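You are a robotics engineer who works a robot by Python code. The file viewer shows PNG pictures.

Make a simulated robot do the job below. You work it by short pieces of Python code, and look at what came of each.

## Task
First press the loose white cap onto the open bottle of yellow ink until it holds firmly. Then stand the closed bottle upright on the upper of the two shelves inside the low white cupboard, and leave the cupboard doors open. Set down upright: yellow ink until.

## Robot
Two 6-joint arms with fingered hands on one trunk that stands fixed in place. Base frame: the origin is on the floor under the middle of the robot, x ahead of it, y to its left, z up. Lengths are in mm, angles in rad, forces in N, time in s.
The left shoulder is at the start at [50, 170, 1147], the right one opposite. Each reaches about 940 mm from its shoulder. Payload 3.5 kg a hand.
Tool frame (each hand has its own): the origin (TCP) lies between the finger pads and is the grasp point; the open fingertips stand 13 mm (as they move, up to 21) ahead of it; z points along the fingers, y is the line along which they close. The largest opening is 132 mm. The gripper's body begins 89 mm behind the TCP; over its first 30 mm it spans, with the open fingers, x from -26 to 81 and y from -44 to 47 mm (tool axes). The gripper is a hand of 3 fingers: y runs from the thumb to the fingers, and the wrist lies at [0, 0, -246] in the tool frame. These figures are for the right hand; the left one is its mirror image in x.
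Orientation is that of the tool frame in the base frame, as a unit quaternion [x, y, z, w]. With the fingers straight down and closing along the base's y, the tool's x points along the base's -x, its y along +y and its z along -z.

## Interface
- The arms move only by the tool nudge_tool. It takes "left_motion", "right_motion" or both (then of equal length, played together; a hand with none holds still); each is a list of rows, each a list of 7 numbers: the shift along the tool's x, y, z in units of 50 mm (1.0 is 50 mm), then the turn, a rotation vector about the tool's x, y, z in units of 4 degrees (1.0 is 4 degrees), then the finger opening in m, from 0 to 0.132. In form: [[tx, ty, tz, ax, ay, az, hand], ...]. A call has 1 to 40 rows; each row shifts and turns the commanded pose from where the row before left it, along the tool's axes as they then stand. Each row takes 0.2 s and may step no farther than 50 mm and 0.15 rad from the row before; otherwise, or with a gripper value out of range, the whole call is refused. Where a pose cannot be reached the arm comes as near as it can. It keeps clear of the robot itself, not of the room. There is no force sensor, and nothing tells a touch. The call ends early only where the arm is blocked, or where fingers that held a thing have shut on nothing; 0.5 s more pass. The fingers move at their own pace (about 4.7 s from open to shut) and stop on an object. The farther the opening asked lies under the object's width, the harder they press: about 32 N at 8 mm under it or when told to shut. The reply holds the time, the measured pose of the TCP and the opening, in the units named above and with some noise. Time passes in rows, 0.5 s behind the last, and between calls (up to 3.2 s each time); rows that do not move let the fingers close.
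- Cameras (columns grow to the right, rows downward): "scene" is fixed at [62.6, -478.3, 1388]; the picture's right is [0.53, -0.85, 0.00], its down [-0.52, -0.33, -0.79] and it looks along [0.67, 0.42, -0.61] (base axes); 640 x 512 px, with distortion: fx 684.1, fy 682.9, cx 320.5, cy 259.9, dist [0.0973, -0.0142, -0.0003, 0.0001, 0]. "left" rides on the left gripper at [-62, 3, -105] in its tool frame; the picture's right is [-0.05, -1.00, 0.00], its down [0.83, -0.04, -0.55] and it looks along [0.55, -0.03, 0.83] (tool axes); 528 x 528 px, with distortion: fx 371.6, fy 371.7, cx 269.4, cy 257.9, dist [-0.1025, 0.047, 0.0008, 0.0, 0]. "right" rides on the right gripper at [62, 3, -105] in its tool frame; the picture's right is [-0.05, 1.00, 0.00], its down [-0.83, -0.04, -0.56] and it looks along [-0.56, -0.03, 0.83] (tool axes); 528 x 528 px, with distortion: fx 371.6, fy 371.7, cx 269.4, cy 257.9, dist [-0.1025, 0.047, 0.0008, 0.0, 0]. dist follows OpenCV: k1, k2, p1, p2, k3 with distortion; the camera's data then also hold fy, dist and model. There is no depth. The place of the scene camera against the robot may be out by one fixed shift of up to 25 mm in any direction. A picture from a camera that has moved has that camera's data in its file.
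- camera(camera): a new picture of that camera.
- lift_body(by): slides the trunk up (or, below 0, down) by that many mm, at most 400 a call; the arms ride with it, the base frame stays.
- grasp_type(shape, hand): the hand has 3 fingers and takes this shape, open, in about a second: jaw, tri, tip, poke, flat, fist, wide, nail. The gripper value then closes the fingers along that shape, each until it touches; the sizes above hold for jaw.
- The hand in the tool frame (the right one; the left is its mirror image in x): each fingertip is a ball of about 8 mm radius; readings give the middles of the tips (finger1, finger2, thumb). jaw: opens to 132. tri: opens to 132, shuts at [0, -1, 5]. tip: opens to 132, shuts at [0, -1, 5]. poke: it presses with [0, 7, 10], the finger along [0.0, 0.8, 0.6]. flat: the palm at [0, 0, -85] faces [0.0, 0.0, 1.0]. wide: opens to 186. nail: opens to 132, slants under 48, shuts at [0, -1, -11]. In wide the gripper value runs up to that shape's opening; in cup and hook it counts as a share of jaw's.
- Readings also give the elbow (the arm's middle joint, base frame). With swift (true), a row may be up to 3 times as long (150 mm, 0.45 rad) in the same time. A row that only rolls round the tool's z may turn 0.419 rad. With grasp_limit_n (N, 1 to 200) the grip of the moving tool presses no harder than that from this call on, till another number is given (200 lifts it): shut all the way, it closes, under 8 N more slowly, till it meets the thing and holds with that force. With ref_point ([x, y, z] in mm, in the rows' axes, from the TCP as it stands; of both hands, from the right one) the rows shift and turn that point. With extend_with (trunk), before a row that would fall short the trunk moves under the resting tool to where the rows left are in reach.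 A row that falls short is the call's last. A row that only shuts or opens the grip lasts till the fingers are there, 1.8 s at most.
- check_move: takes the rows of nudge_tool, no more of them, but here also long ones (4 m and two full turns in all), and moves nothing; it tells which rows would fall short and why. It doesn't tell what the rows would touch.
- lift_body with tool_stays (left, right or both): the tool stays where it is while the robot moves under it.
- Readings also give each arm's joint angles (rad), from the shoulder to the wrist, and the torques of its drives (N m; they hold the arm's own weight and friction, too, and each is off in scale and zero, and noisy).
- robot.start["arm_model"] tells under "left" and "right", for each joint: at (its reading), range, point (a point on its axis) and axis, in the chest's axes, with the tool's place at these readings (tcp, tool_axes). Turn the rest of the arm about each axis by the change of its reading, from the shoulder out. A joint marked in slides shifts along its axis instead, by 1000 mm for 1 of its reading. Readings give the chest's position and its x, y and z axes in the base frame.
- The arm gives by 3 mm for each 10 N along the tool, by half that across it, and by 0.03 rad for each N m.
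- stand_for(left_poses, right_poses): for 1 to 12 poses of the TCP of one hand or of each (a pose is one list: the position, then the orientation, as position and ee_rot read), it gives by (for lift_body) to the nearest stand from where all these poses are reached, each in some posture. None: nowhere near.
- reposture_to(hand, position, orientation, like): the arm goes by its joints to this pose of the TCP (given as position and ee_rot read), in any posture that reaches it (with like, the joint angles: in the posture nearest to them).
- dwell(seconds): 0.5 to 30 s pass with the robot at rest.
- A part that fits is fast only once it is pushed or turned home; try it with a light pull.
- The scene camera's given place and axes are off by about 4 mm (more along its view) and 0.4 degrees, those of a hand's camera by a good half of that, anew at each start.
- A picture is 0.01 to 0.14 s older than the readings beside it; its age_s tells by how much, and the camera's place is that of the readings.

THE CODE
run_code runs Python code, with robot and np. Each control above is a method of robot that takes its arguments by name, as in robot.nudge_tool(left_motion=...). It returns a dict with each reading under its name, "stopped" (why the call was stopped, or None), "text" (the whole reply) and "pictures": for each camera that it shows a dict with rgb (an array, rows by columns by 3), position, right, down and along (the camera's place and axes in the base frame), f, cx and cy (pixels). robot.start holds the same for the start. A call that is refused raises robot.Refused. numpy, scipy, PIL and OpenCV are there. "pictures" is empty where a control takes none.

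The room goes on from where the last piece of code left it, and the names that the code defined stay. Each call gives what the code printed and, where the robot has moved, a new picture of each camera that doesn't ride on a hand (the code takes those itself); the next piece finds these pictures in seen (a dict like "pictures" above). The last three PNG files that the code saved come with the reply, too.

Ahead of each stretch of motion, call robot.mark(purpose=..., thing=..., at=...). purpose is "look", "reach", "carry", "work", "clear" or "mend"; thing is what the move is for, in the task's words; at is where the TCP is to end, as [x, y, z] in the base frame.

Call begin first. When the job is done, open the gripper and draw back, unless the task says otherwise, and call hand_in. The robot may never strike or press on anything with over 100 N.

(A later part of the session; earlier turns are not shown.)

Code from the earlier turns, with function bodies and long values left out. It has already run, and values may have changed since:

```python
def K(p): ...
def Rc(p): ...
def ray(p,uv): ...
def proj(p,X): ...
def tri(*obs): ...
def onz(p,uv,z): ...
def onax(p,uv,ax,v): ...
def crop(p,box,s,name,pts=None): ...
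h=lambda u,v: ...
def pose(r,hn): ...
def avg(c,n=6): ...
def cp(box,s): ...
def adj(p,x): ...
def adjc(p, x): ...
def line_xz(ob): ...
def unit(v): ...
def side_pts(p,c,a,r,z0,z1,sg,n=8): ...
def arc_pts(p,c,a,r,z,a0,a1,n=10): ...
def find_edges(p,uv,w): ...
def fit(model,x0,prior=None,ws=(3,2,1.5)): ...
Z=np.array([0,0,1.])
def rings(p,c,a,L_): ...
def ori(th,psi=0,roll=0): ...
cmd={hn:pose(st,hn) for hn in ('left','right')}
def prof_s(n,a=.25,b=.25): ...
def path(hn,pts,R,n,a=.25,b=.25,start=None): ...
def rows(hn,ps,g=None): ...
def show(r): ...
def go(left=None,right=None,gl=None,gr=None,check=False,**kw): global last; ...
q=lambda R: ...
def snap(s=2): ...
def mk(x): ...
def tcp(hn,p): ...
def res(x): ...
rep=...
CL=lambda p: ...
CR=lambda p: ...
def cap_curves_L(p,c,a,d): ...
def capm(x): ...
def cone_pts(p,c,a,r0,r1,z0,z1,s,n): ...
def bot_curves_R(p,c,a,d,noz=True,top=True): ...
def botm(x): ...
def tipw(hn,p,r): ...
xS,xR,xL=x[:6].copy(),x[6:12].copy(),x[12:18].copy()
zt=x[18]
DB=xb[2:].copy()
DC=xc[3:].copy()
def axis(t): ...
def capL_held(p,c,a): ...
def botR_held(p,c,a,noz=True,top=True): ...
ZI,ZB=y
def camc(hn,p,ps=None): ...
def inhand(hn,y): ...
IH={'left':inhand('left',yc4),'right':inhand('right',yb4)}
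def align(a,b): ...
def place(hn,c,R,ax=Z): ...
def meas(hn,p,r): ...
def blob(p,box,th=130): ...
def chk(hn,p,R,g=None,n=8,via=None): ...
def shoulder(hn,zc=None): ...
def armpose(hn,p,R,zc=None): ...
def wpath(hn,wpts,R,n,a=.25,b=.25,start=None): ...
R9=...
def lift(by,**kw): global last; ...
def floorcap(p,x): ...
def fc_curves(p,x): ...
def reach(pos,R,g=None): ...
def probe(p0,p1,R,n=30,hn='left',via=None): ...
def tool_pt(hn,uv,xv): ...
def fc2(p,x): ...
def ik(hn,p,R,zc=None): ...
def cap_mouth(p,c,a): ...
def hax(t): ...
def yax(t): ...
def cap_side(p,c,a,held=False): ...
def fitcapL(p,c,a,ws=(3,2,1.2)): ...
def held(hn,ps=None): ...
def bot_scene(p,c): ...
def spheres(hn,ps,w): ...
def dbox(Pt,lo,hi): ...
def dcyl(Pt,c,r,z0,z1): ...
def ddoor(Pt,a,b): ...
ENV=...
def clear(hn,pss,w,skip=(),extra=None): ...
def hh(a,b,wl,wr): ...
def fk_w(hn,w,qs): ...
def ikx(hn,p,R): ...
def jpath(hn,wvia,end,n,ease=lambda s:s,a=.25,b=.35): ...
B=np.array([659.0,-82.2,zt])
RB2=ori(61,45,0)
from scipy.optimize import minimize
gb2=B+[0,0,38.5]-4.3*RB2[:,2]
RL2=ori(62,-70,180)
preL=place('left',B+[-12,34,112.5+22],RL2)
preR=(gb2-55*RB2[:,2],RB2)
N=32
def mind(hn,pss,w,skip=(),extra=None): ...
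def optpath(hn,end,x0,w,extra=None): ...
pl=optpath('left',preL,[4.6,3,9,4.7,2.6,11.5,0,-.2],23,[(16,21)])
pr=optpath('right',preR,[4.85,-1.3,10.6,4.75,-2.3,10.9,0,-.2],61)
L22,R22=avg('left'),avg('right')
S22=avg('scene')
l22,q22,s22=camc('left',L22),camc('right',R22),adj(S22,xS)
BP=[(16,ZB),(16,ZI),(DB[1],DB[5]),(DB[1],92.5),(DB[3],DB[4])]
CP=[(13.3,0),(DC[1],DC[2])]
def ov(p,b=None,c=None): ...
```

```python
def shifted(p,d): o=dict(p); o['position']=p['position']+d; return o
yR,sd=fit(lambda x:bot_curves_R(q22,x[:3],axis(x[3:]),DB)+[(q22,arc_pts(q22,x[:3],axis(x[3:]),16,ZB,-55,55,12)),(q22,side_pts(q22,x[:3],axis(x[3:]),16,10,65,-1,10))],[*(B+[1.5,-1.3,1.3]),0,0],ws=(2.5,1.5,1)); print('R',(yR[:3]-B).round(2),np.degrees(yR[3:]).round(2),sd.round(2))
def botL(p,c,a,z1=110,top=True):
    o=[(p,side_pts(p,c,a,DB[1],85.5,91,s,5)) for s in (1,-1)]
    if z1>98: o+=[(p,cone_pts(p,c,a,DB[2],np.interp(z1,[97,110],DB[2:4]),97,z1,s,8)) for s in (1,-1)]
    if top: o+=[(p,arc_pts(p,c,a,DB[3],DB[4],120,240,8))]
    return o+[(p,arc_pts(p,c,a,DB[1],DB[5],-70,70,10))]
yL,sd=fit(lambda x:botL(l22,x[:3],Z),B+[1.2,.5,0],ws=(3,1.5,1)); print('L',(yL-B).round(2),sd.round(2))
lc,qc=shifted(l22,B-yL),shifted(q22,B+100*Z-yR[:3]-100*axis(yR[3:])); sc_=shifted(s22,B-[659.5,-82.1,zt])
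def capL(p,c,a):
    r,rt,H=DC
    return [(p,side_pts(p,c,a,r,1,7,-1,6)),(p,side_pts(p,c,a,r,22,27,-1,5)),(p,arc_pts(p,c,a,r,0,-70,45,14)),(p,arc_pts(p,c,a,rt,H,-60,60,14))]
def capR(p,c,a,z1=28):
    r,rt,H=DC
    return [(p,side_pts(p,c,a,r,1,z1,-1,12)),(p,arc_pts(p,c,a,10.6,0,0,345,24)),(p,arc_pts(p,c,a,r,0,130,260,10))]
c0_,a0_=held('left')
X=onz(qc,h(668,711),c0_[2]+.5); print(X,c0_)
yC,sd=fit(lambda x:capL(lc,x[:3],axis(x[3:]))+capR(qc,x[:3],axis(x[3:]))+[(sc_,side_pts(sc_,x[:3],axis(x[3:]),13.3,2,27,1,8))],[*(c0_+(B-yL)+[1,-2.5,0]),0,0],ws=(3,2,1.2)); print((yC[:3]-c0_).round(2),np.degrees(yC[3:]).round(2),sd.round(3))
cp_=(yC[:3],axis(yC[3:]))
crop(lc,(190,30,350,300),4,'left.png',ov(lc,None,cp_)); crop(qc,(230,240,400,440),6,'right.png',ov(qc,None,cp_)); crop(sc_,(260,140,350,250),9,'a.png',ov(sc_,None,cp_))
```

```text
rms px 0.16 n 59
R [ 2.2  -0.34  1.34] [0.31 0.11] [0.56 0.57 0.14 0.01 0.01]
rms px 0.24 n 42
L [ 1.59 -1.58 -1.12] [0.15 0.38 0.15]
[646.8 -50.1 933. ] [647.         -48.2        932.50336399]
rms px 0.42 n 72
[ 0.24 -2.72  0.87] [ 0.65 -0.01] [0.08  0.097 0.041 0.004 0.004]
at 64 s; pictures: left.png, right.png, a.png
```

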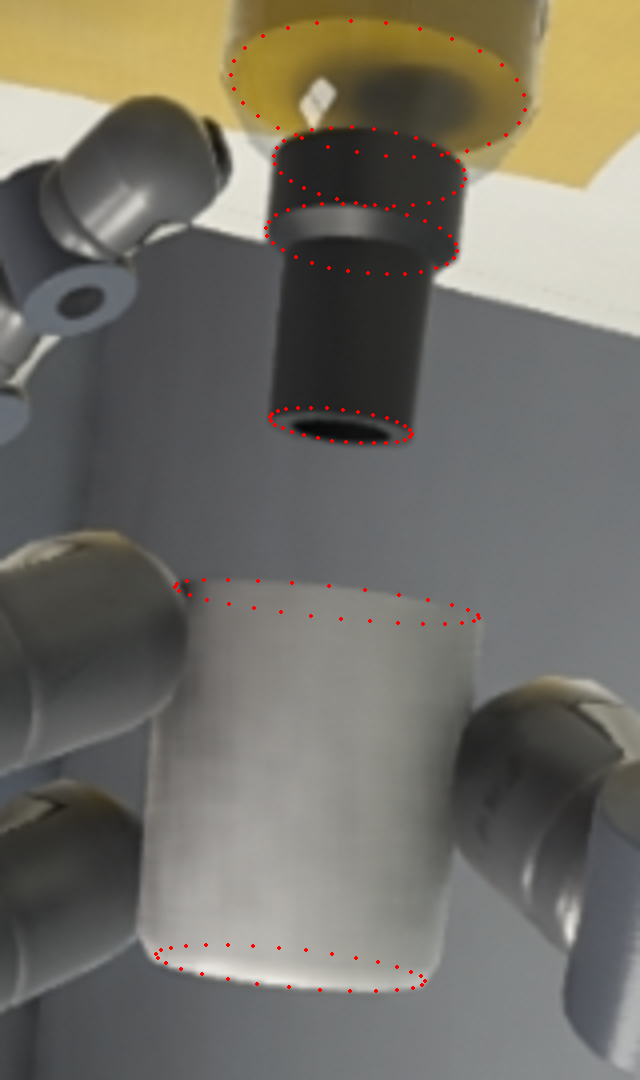

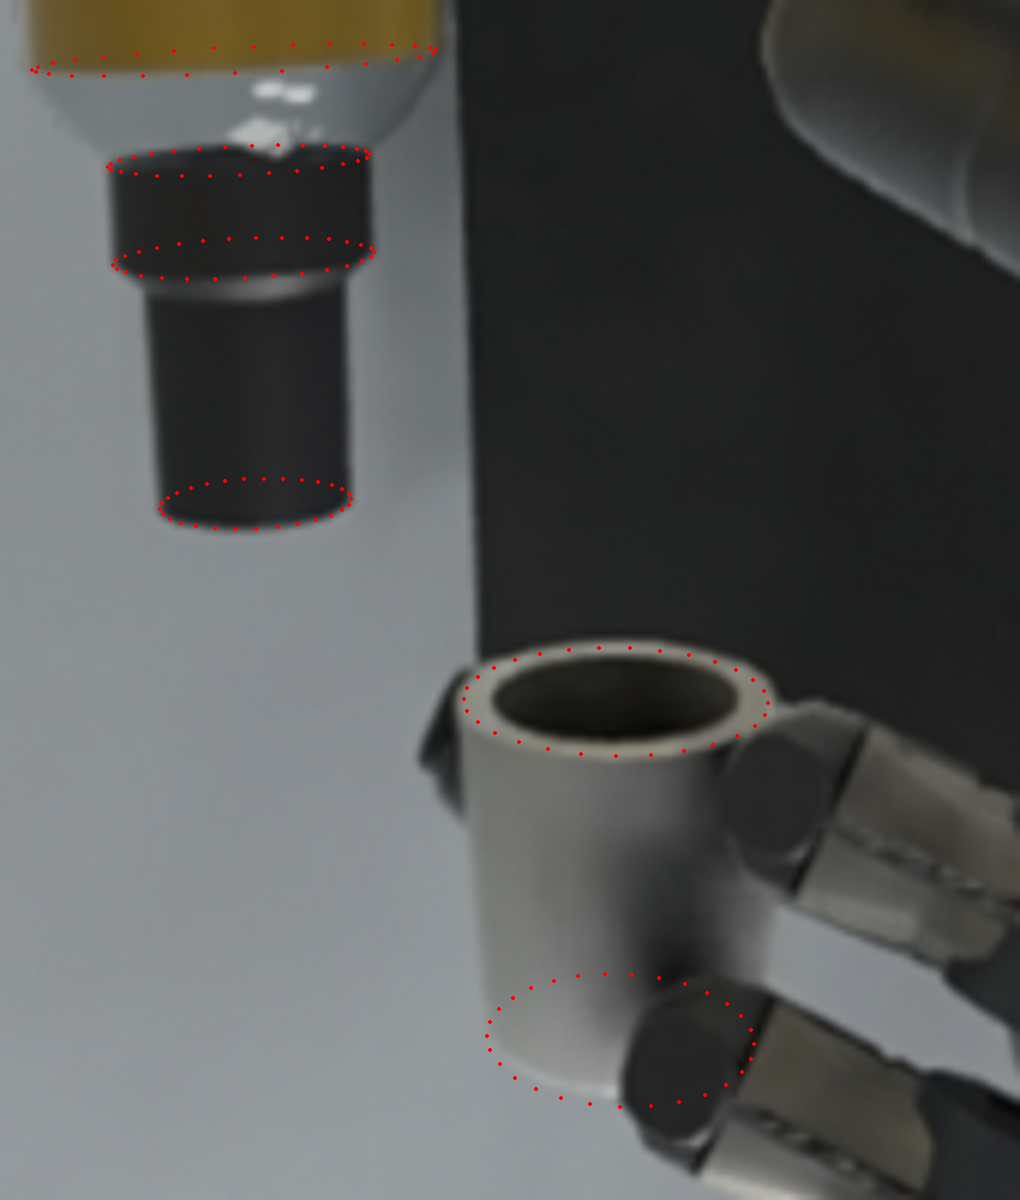

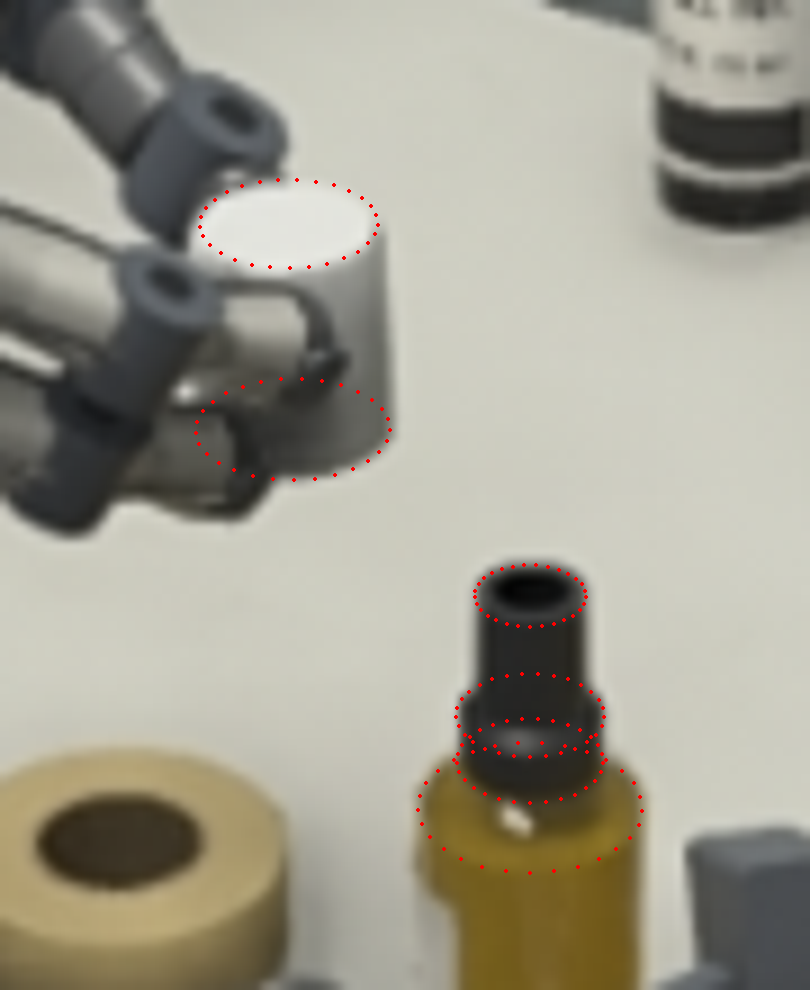

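```python
IH['left']=inhand('left',np.r_[yC[:3]+yL-B,yC[3:]*.7])
BL=yL.copy(); BR=yR[:3].copy()
hov=place('left',BL+[0,0,112.6+6],RL2)
gb2=BR+38*axis(yR[3:])-4.0*RB2[:,2]-.5*RB2[:,1]
pl=path('left',[hov[0]+[0,0,16],hov[0]],hov[1],8,.3,.5); pr=path('right',[gb2],RB2,8,.3,.5)
t=robot.check_move(left_motion=rows('left',pl),right_motion=rows('right',pr,.046))['text']; print(t)
if t.startswith('every'):
    robot.mark(purpose='reach',thing='open bottle of yellow ink (right hand), cap over its nozzle (left hand)',at=gb2.round().tolist())
    go(pl,pr,gr=.046)
    R23=avg('right',4); q23=camc('right',R23)
    yR2,sd=fit(lambda x:botR_held(q23,x[:3],axis(x[3:])),yR,ws=(3,1.5,1)); print('R',(yR2[:3]-BR).round(2),np.degrees(yR2[3:]).round(2))
    off=RB2.T@(yR2[:3]+38*axis(yR2[3:])-gb2); print('bottle in tool',off.round(1))
    if abs(off[1])<2.2 and abs(off[2]-4)<2.5:
        r24=go(right=[cmd['right']],gr=.028)
    L24,R24=avg('left'),avg('right'); S24=avg('scene')
    l24,q24=camc('left',L24),camc('right',R24)
    crop(l24,(130,0,400,330),4,'left.png',ov(l24,(BL,Z))); crop(q24,(130,60,430,528),3,'right.png',ov(q24,(yR2[:3],axis(yR2[3:])),(held('left')[0]-BL+yR2[:3],Z)))
```

```text
every row is in reach
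left fingertips at the last pose, as now bent (base frame): [[640.0, -81.0, 922.0], [643.0, -91.0, 944.0], [678.0, -72.0, 931.0]]
right fingertips at the last pose, as now bent (base frame): [[630.0, -59.0, 827.0], [638.0, -50.0, 848.0], [689.0, -111.0, 839.0]]
t 65.8 stopped None chest [0.9, -1.3, 894.5]
left [658.1 -75.4 935. ] err [-0.1 -1.8  1.3] rot err [ 0.3  -0.07  0.28] w 21.6 
   tips [[-12.6, 19.1, 4.1], [11.8, 21.6, 4.7], [-0.7, -19.0, 4.2]] 
   q [-0.072, 1.852, 0.0, 0.141, 0.983, -1.374, -2.637] tau [0.13, 13.49, 1.31, 7.91, 0.99, 0.46, 0.09]
right [656.7 -84.3 841.2] err [-2.6  1.   1.9] rot err [ 0.08 -0.04  0.1 ] w 45.2 
   tips [[11.6, 30.1, 4.6], [-11.7, 31.1, 5.1], [0.5, -32.0, 4.7]] 
   q [0.147, 1.714, 0.0, 0.044, 0.904, -1.107, -2.667] tau [1.26, 13.76, 0.36, 4.54, 1.04, 0.33, 0.12]
rms px 0.3 n 75
R [ 0.36 -0.93  0.04] [-0.16 -0.46]
bottle in tool [ 0.4 -0.5  3.2]
t 67.1 stopped None chest [0.9, -1.3, 894.5]
left [658.1 -75.3 935.1] err [-0.1 -1.7  1.4] rot err [ 0.3  -0.07  0.28] w 21.6 
   tips [[-12.6, 19.1, 4.1], [11.8, 21.6, 4.7], [-0.7, -19.0, 4.2]] 
   q [-0.072, 1.852, 0.0, 0.141, 0.983, -1.374, -2.637] tau [0.02, 13.66, 1.33, 7.65, 0.98, 0.47, 0.1]
right [658.6 -84.7 840.4] err [-0.7  0.6  1.1] rot err [-0.03 -0.03  0.01] w 30.6 
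   tips [[11.8, 23.1, 4.8], [-12.1, 22.1, 4.7], [0.5, -22.3, 3.1]] 
   q [0.147, 1.712, 0.0, 0.044, 0.904, -1.107, -2.669] tau [0.91, 13.96, 0.59, 5.06, 1.17, 0.33, 0.12]
at 67 s; pictures: scene, left.png, right.png
```

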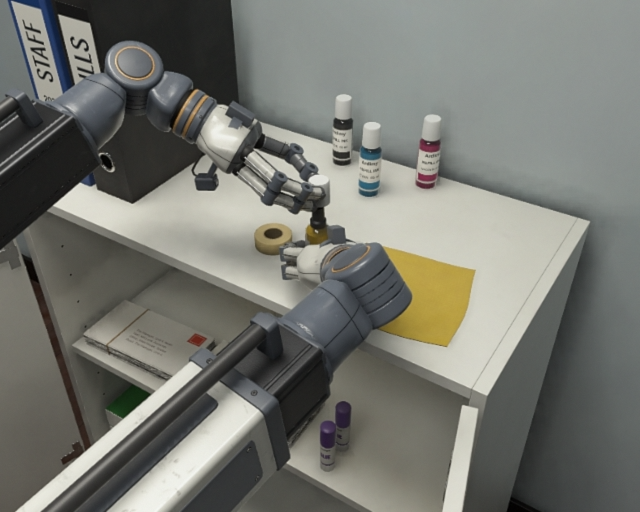

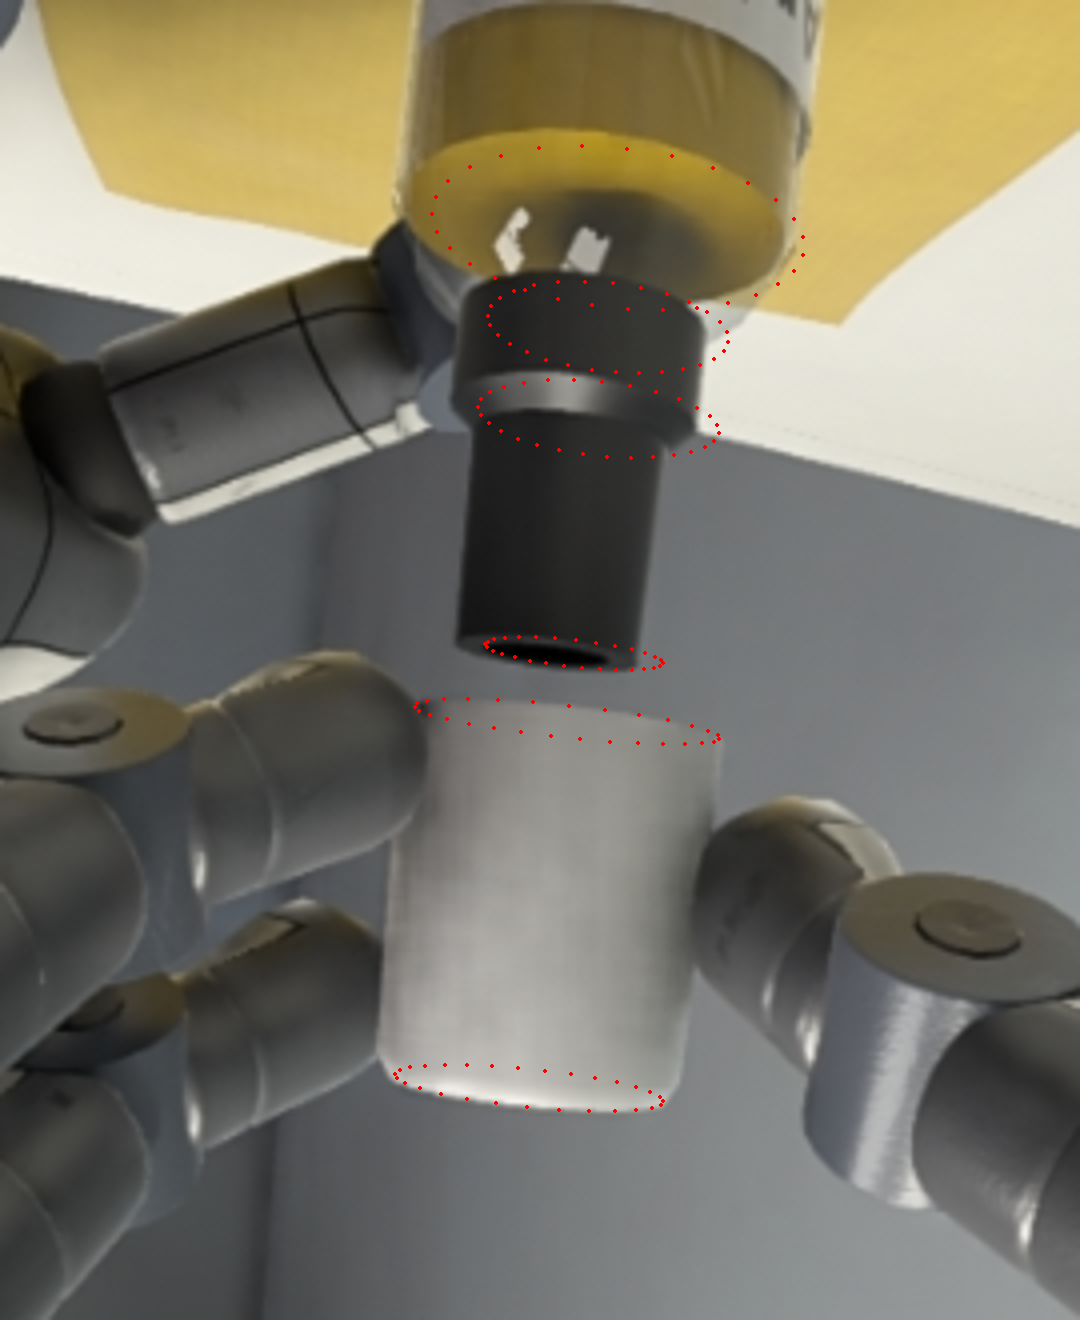

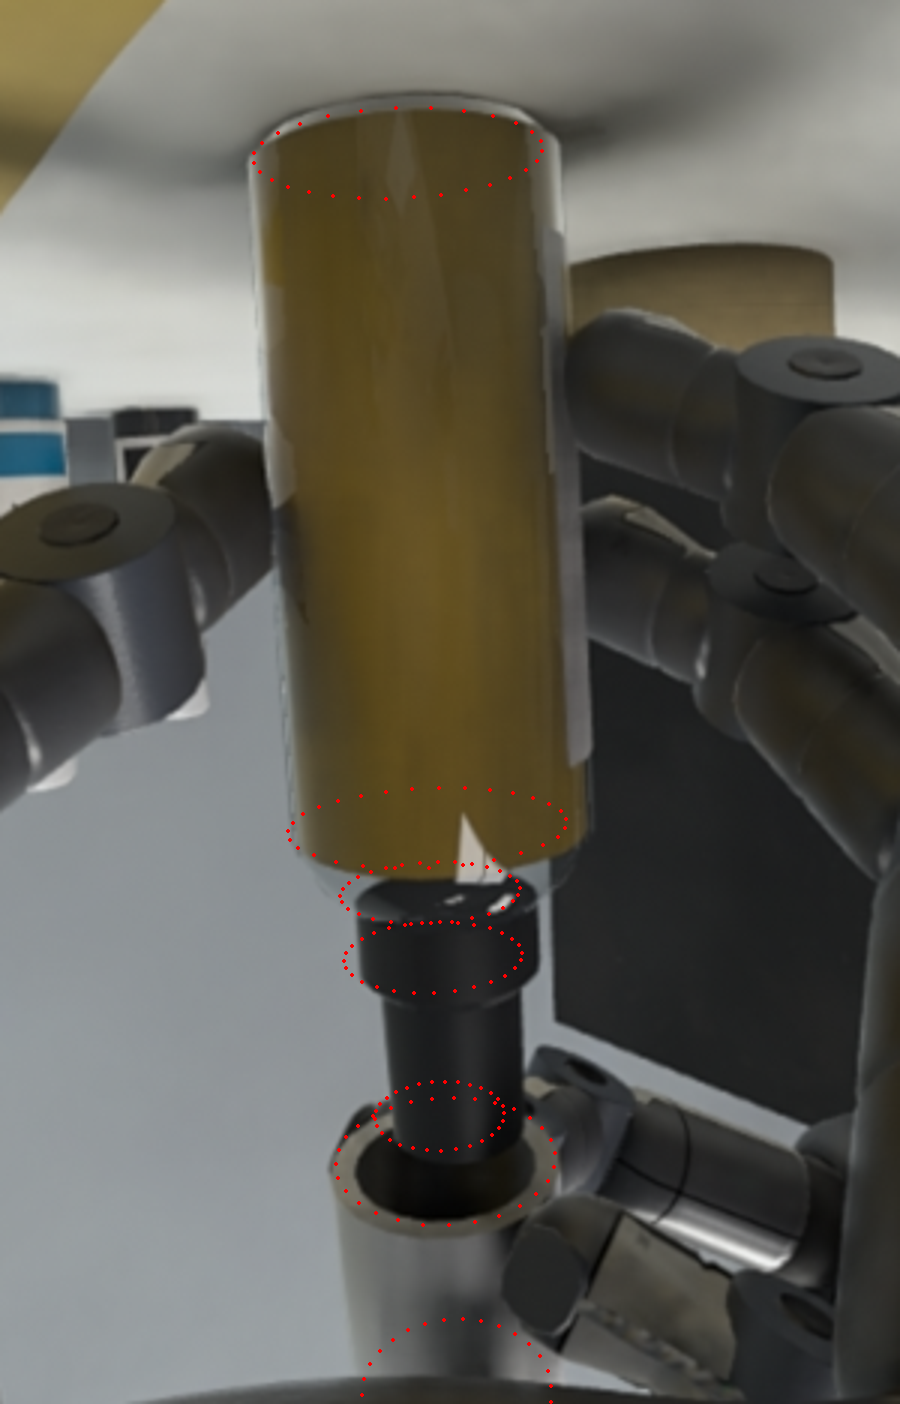

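```python
def fitR_bottle(p,y0,noz=True,ws=(3,1.5,1)):
    def m(x):
        c,a=x[:3],axis(x[3:])
        o=[(p,side_pts(p,c,a,16,62,74,-1,8)),(p,side_pts(p,c,a,16,69,74,1,4)),(p,arc_pts(p,c,a,16,ZB,-55,55,14)),(p,arc_pts(p,c,a,16,ZI,-70,-15,7)),(p,arc_pts(p,c,a,16,ZI,35,70,5))]
        if noz: o+=[(p,side_pts(p,c,a,DB[1],85.5,91,s,5)) for s in (1,-1)]
        if noz==2: o+=[(p,cone_pts(p,c,a,DB[2],DB[3],99,108,s,6)) for s in (1,-1)]
        return o
    y,sd=fit(m,y0,ws=ws); print('bottle(R)',y[:3].round(2),np.degrees(y[3:]).round(2)); return y
def lateral(p,X,Y):
    d=unit(np.r_[(X-p['position'])[:2],0]); n=np.cross(Z,d); return n[:2],n@(Y-X)
yB=fitR_bottle(q24,yR2+[-.2,.2,.2,-.017,.006],noz=2)
aB=axis(yB[3:]-(yR2[3:]+yR[3:])/2*0)
cR,sd=fit(lambda x:[(q24,side_pts(q24,x,Z,13.3,1,20,-1,10)),(q24,arc_pts(q24,x,Z,10.6,0,-110,110,20)),(q24,arc_pts(q24,x,Z,13.3,0,-80,20,8))],yR2[:3]+[0,0,119],prior=lambda x:[(x[2]-yB[2]-118.6)/.7],ws=(3,1.5,1))
bL,sd=fit(lambda x:botL(l24,x-100*aB,aB),BL+[-2.2,-.3,100],ws=(3,1.5,1)); bL=bL-100*aB
cL=held('left')[0]
n1,d1=lateral(q24,cR,yB[:3]+118.6*aB); n2,d2=lateral(l24,cL,bL+118.6*aB)
dxy=np.linalg.solve([n1,n2],[d1,d2]); print('move cap by',dxy.round(2),'R only',(yB[:3]+118.6*aB-cR).round(2),'L only',(bL+118.6*aB-cL).round(2))
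crop(l24,(190,20,350,300),4,'left.png',ov(l24,(bL,aB))); crop(q24,(200,80,350,528),3,'right.png',ov(q24,(yB[:3],aB),(cR,Z)))
```

```text
rms px 0.32 n 54
bottle(R) [659.97 -83.88 800.05] [-0.75 -0.  ]
rms px 0.39 n 30
rms px 0.29 n 43
move cap by [-2.75  0.02] R only [0.07 2.66 2.32] L only [-3.41  1.68  0.54]
at 67 s; pictures: left.png, right.png
```

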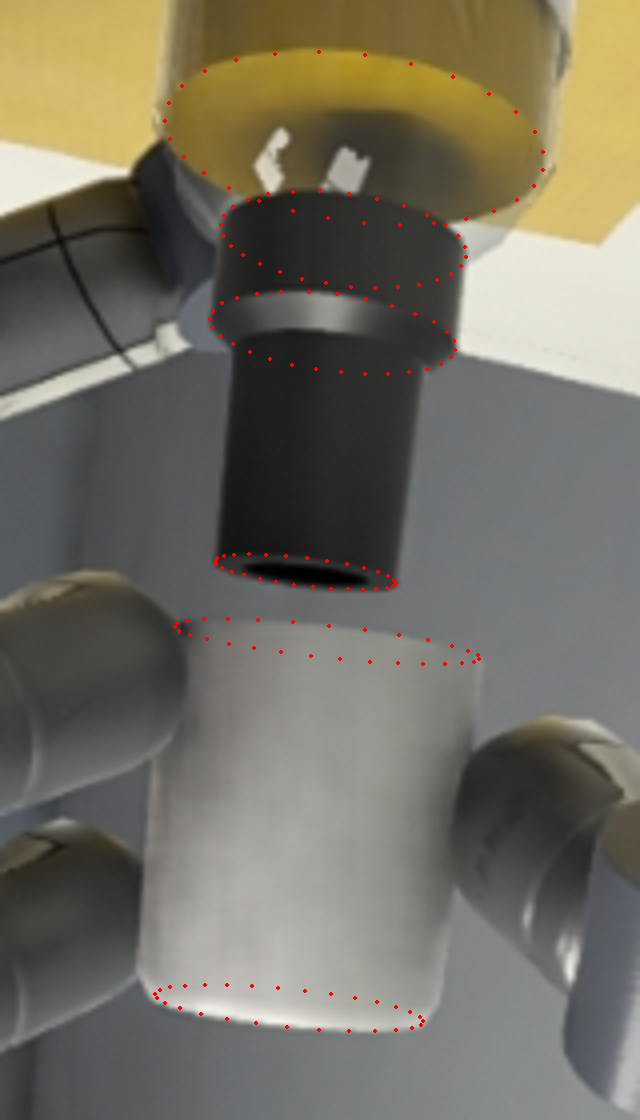

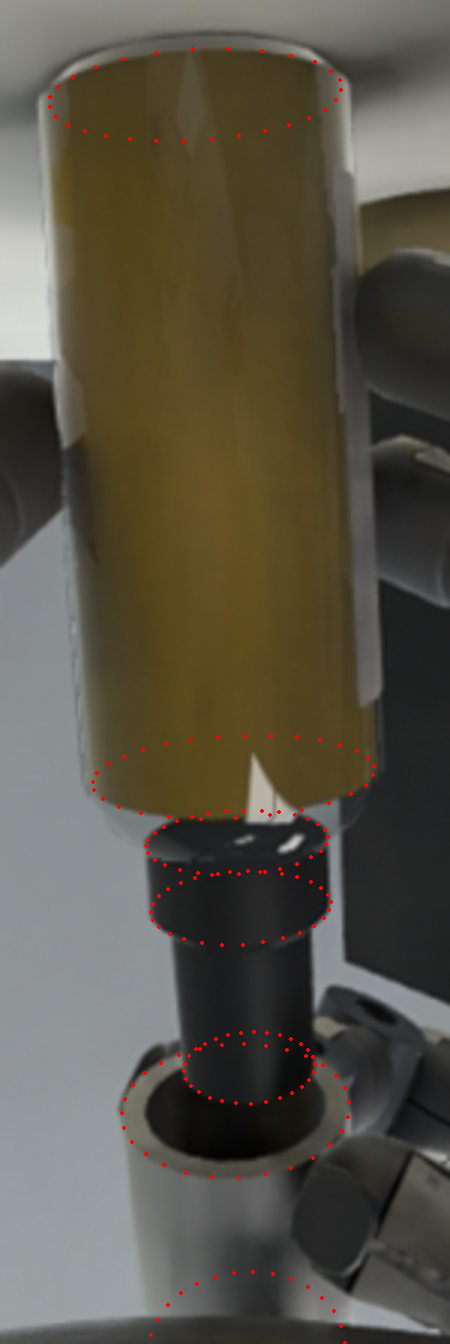

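```python
IH['right']=inhand('right',np.r_[yB[:3],np.radians([-.68,.42])])
tr=place('right',yB[:3]-[0,0,.4],RB2)
shift=dxy+np.array([.25,0])+np.radians([.68,-.42])*100
p0=cmd['left'][0]; RLc=cmd['left'][1]
pl=[(p0+np.r_[shift*s,-dz],RLc) for s,dz in ((.7,1),(1,3),(1,7),(1,12),(1,17),(1,19))]
pr=path('right',[tr[0]],tr[1],2,0,0)+[tr]*4
robot.mark(purpose='work',thing='loose white cap onto the bottle of yellow ink',at=pl[-1][0].round().tolist())
r25=go(pl,pr)
def measure(zc,bL0,yB0,show_=True):
    global Lk,Rk,lk,qk
    Lk,Rk=avg('left'),avg('right'); lk,qk=camc('left',Lk),camc('right',Rk)
    yB=fitR_bottle(qk,yB0,noz=1); aB=axis(yB[3:])
    bL,sd=fit(lambda x:botL(lk,x-88*aB,aB,z1=0,top=False),bL0+88*Z,ws=(4,1.5,1)); bL=bL-88*aB
    cL,aL=held('left'); zc=(cL-bL)[2]
    cR,sd=fit(lambda x:[(qk,side_pts(qk,x,Z,13.3,1,20,-1,10)),(qk,arc_pts(qk,x,Z,10.6,0,-90,90,20)),(qk,arc_pts(qk,x,Z,13.3,0,-80,20,8))],yB[:3]+(zc-1.5)*aB+[-2,-2,0],prior=lambda x:[(x[2]-yB[2]-zc)/.7],ws=(4,1.5,1))
    n1,d1=lateral(qk,cR,yB[:3]+90*aB); n2,d2=lateral(lk,cL,bL+90*aB)
    dxy=np.linalg.solve([n1,n2],[d1,d2]); print('mouth height',zc.round(1),'move cap by',dxy.round(2),'lateral',round(d1,2),round(d2,2))
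    crop(lk,(180,70,360,300),5,'left.png',ov(lk,(bL,aB))); crop(qk,(190,300,370,528),5,'right.png',ov(qk,(yB[:3],aB),(cR,Z)))
    return dxy,zc,bL,yB
dxy,zc,bL,yB=measure(100,bL+[0,-.6,0],np.r_[yB[:3]-[0,0,.4],yB[3:]+np.radians([.68,-.42])])
```

```text
t 68.8 stopped None chest [0.9, -1.3, 894.5]
left [656.7 -76.8 914.8] err [-0.2 -2.5  0.1] rot err [ 0.18 -0.06  0.18] w 21.6 
   tips [[-12.6, 19.1, 4.1], [11.8, 21.6, 4.7], [-0.7, -19.0, 4.2]] 
   q [-0.073, 1.817, 0.0, 0.134, 0.988, -1.353, -2.663] tau [-0.08, 13.95, 1.29, 6.61, 0.89, 0.46, 0.12]
right [657.9 -86.  840.6] err [-1.9 -0.4  1.7] rot err [ 0.04 -0.4  -0.03] w 29.4 
   tips [[11.8, 23.1, 4.8], [-12.1, 22.1, 4.7], [0.1, -22.7, 4.2]] 
   q [0.15, 1.712, 0.0, 0.045, 0.909, -1.114, -2.665] tau [0.96, 14.35, 0.35, 5.36, 1.19, 0.36, 0.05]
rms px 0.27 n 46
bottle(R) [660.87 -83.67 799.24] [-0.37 -0.59]
rms px 0.18 n 19
rms px 0.29 n 30
mouth height 98.2 move cap by [ 0.93 -0.69] lateral -1.15 0.61
at 69 s; pictures: scene, left.png, right.png
```

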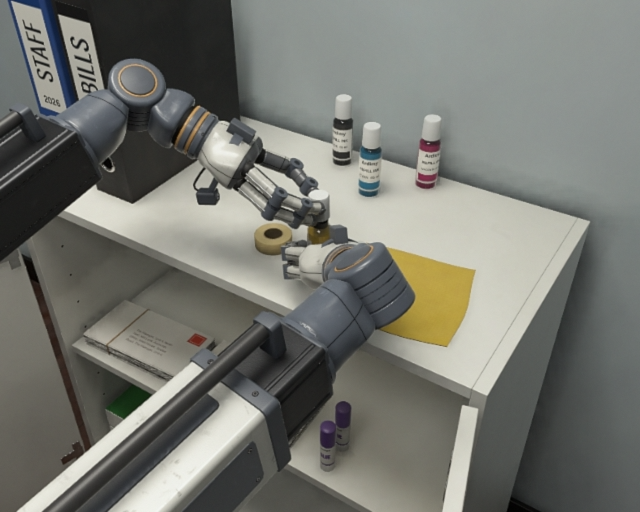

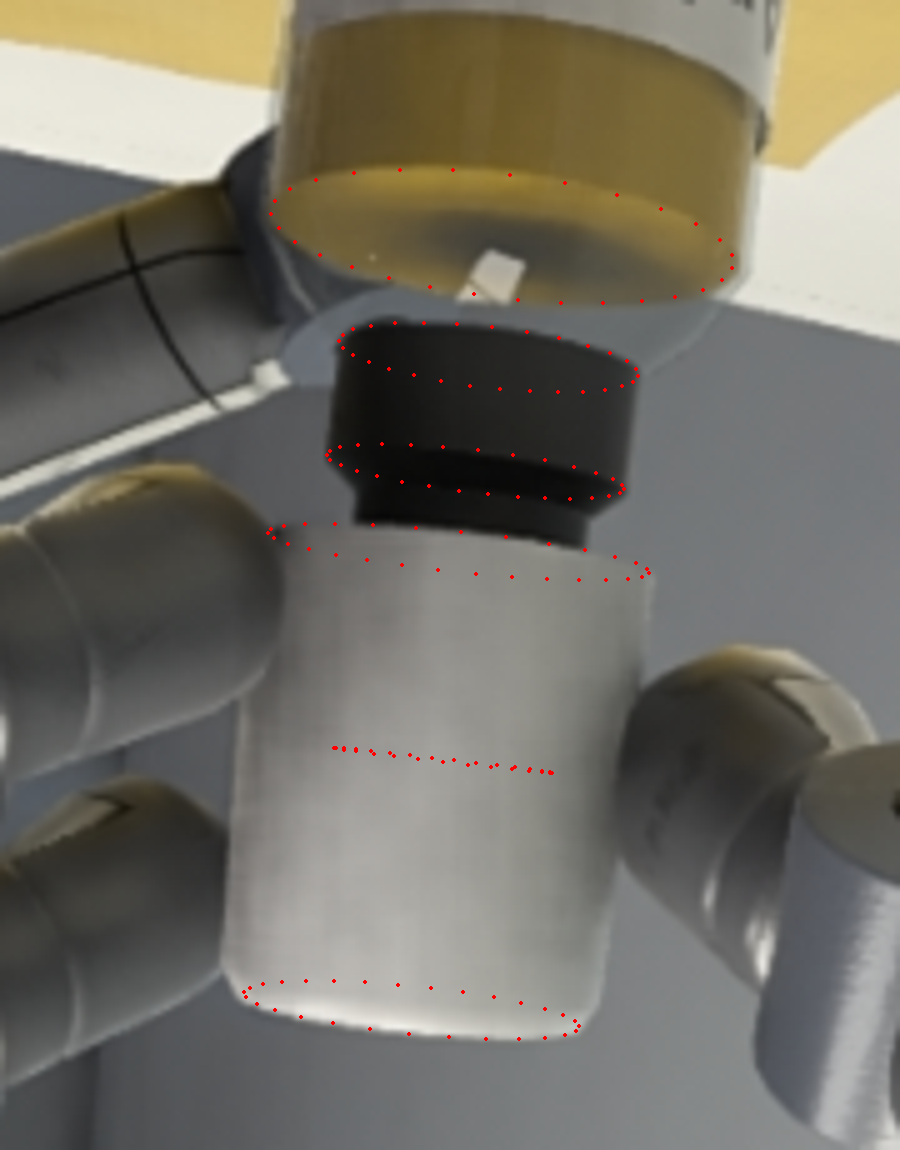

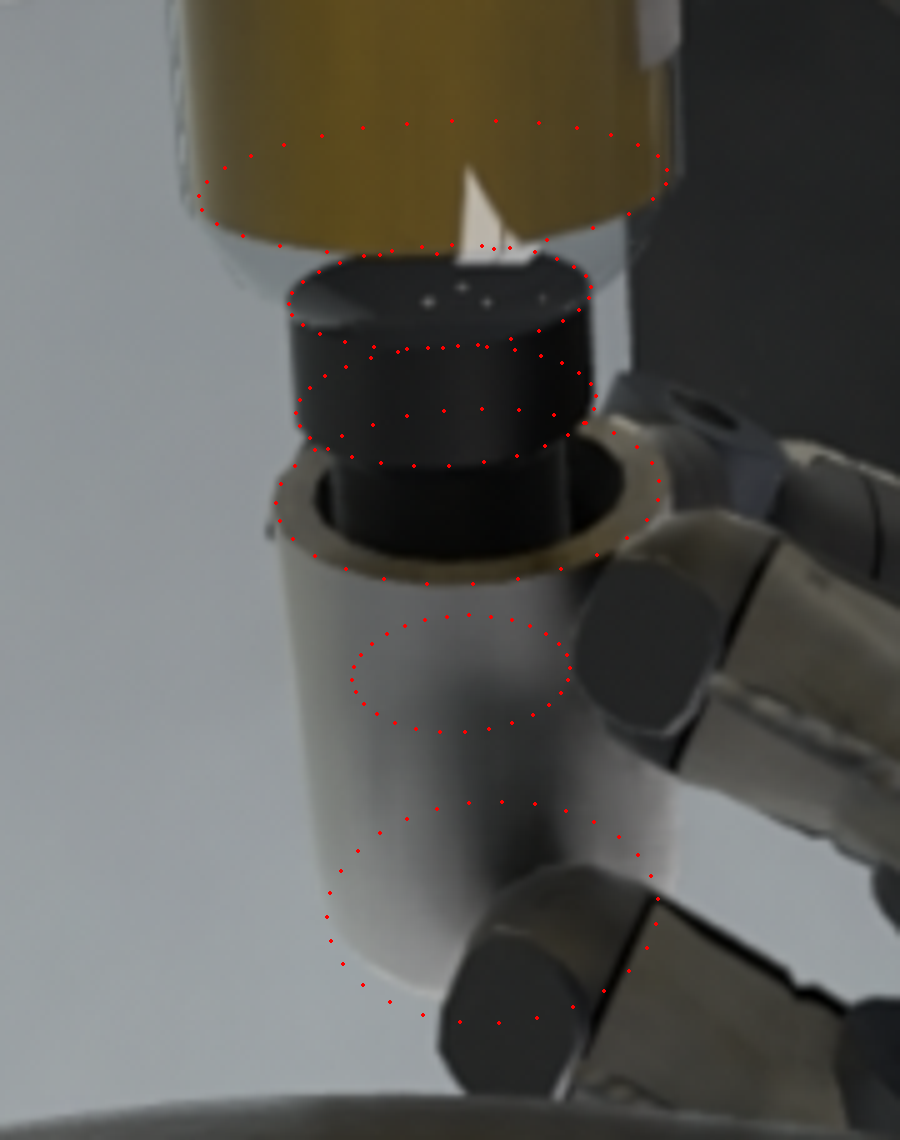

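```python
L25,R25=Lk,Rk; bL25,yB25=bL.copy(),yB.copy()
p0=cmd['left'][0]
pl=[(p0+np.r_[dxy*s,-dz],RLc) for s,dz in ((1,1.5),(1,3.5),(1,5.5),(1,7.5),(1,9.5),(1,11.5),(1,13.5),(1,15))]
robot.mark(purpose='work',thing='press the white cap onto the bottle of yellow ink',at=pl[-1][0].round().tolist())
r26=go(pl,grasp_limit_n=9)
def look():
    global Lk,Rk,lk,qk
    Lk,Rk=avg('left'),avg('right'); lk,qk=camc('left',Lk),camc('right',Rk); rep(Lk,Rk)
    crop(lk,(180,70,360,300),5,'left.png',ov(lk,(bL25,Z))); crop(qk,(190,300,370,528),5,'right.png',rings(qk,yB25[:3],axis(yB25[3:]),BP))
look()
```

```text
t 70.9 stopped None chest [0.7, -1.3, 894.6]
left [657.8 -75.5 901.5] err [-0.  -0.5  1.8] rot err [ 0.18 -0.06  0.18] w 21.2 
   tips [[-11.5, 18.2, 4.6], [11.8, 21.6, 4.7], [-0.7, -19.0, 4.2]] 
   q [-0.073, 1.792, 0.0, 0.134, 0.995, -1.339, -2.686] tau [0.25, 11.41, 1.28, 5.33, 0.06, 0.2, 0.12]
right [657.9 -85.8 840.4] err [-1.9 -0.2  1.5] rot err [ 0.04 -0.4  -0.03] w 29.4 
   tips [[11.8, 23.1, 4.8], [-12.1, 22.1, 4.7], [0.1, -22.7, 4.2]] 
   q [0.15, 1.71, 0.0, 0.045, 0.909, -1.112, -2.665] tau [1.0, 14.72, 0.92, 5.52, 1.32, 0.35, 0.11]
left cam-derived [658.5 -75.1 901.1] [ 0.7 -0.1  1.4] [ 0.07 -0.01  0.22]
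right cam-derived [659.  -86.2 840. ] [-0.7 -0.6  1.1] [ 0.04 -0.34  0.02]
at 71 s; pictures: scene, left.png, right.png
```

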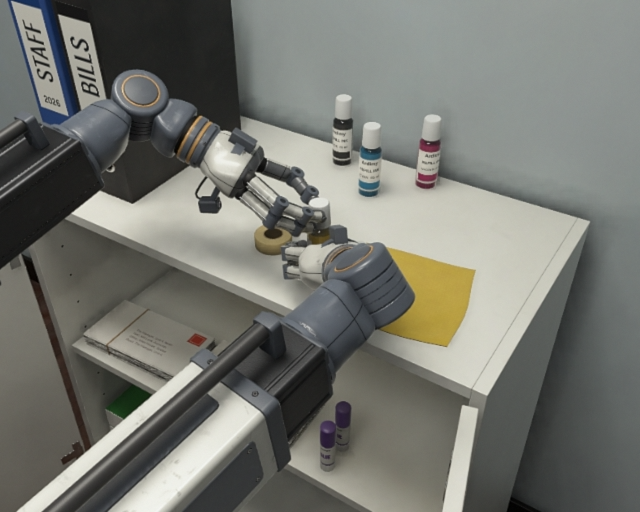

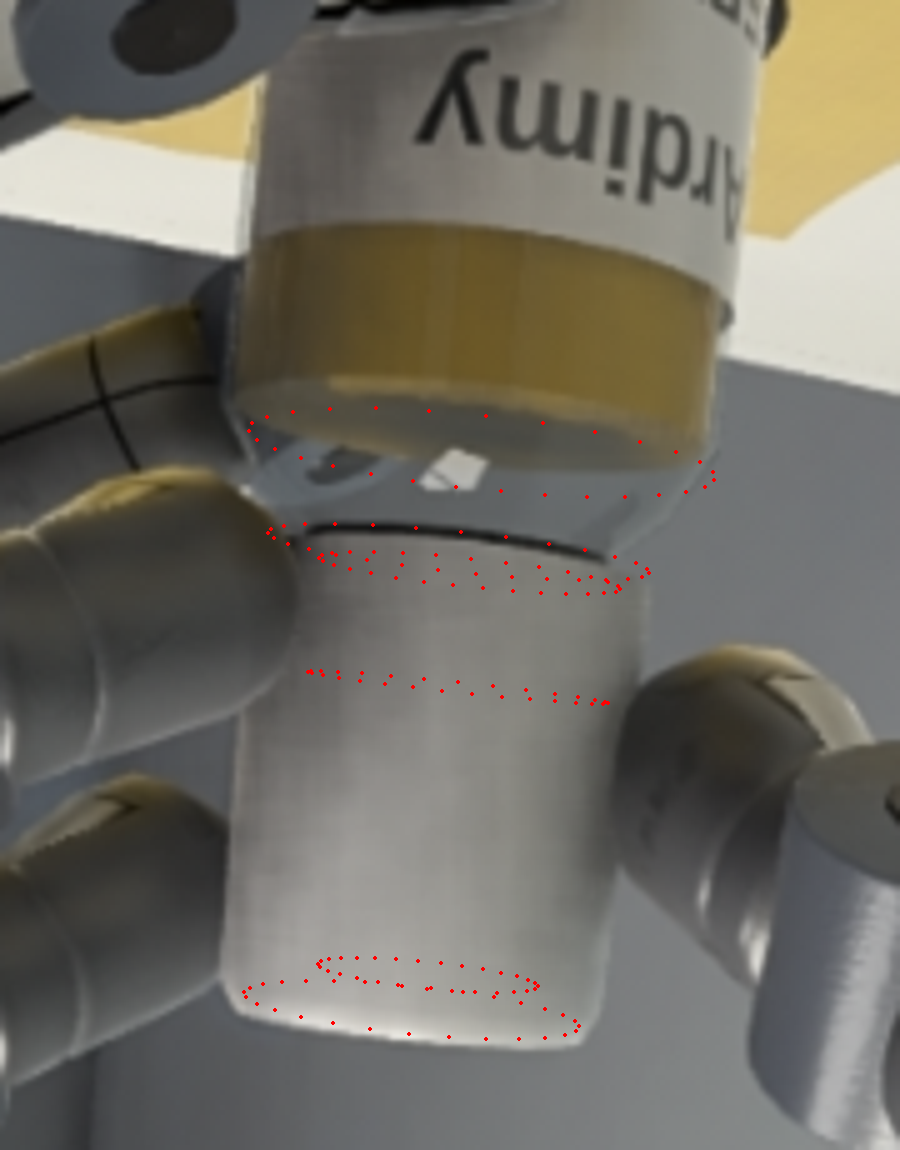

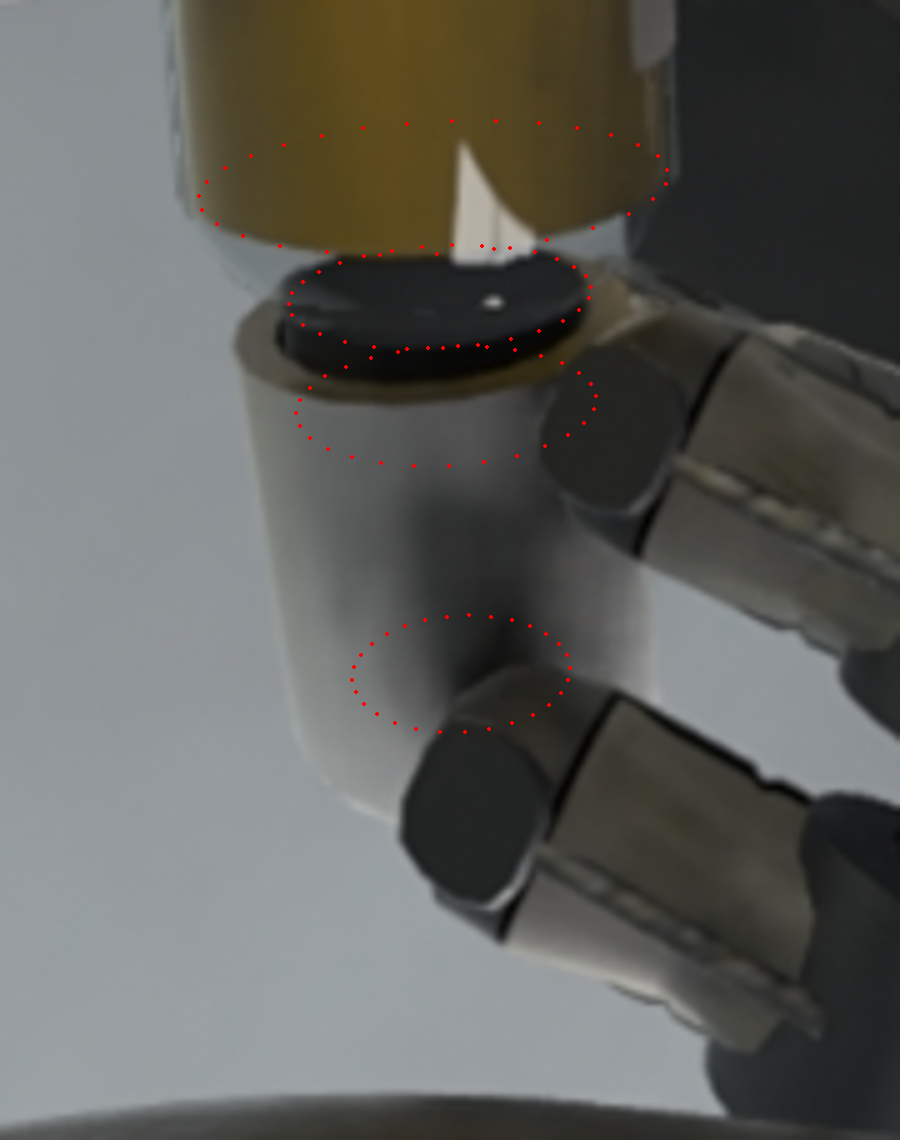

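```python
L26,R26=Lk,Rk
def capfitR(p,yB,z0=86,t0=(0,0)):
    aB=axis(yB[3:]); nl=unit([-1,1,0]); 
    def m(x):
        a=unit(aB+x[2]*nl); c=yB[:3]+x[0]*aB+x[1]*nl
        return [(p,side_pts(p,c,a,13.6,1,26,-1,14)),(p,side_pts(p,c,a,13.6,21,28,1,5)),(p,arc_pts(p,c,a,13.6,0,-80,10,10))]
    x,sd=fit(m,[z0,0,t0[0]],ws=(4,2,1.2)); print('cap in R: mouth z, lateral, tilt',x[:2].round(2),np.degrees(x[2]).round(2)); return x,(yB[:3]+x[0]*aB+x[1]*nl,unit(aB+x[2]*nl))
yB=fitR_bottle(qk,yB25,noz=0); x,cR=capfitR(qk,yB,86,(.03,0))
crop(qk,(190,300,370,528),5,'right.png',ov(qk,(yB[:3],axis(yB[3:])),cR))
crop(R22,(30,160,220,290),7,'a.png'); crop(R9,(310,200,430,350),7,'b.png')
```

```text
rms px 0.3 n 26
bottle(R) [661.97 -84.71 799.2 ] [-1.74  0.59]
rms px 0.42 n 12
cap in R: mouth z, lateral, tilt [85.6  -0.45] 0.0
at 71 s; pictures: right.png, a.png, b.png
```

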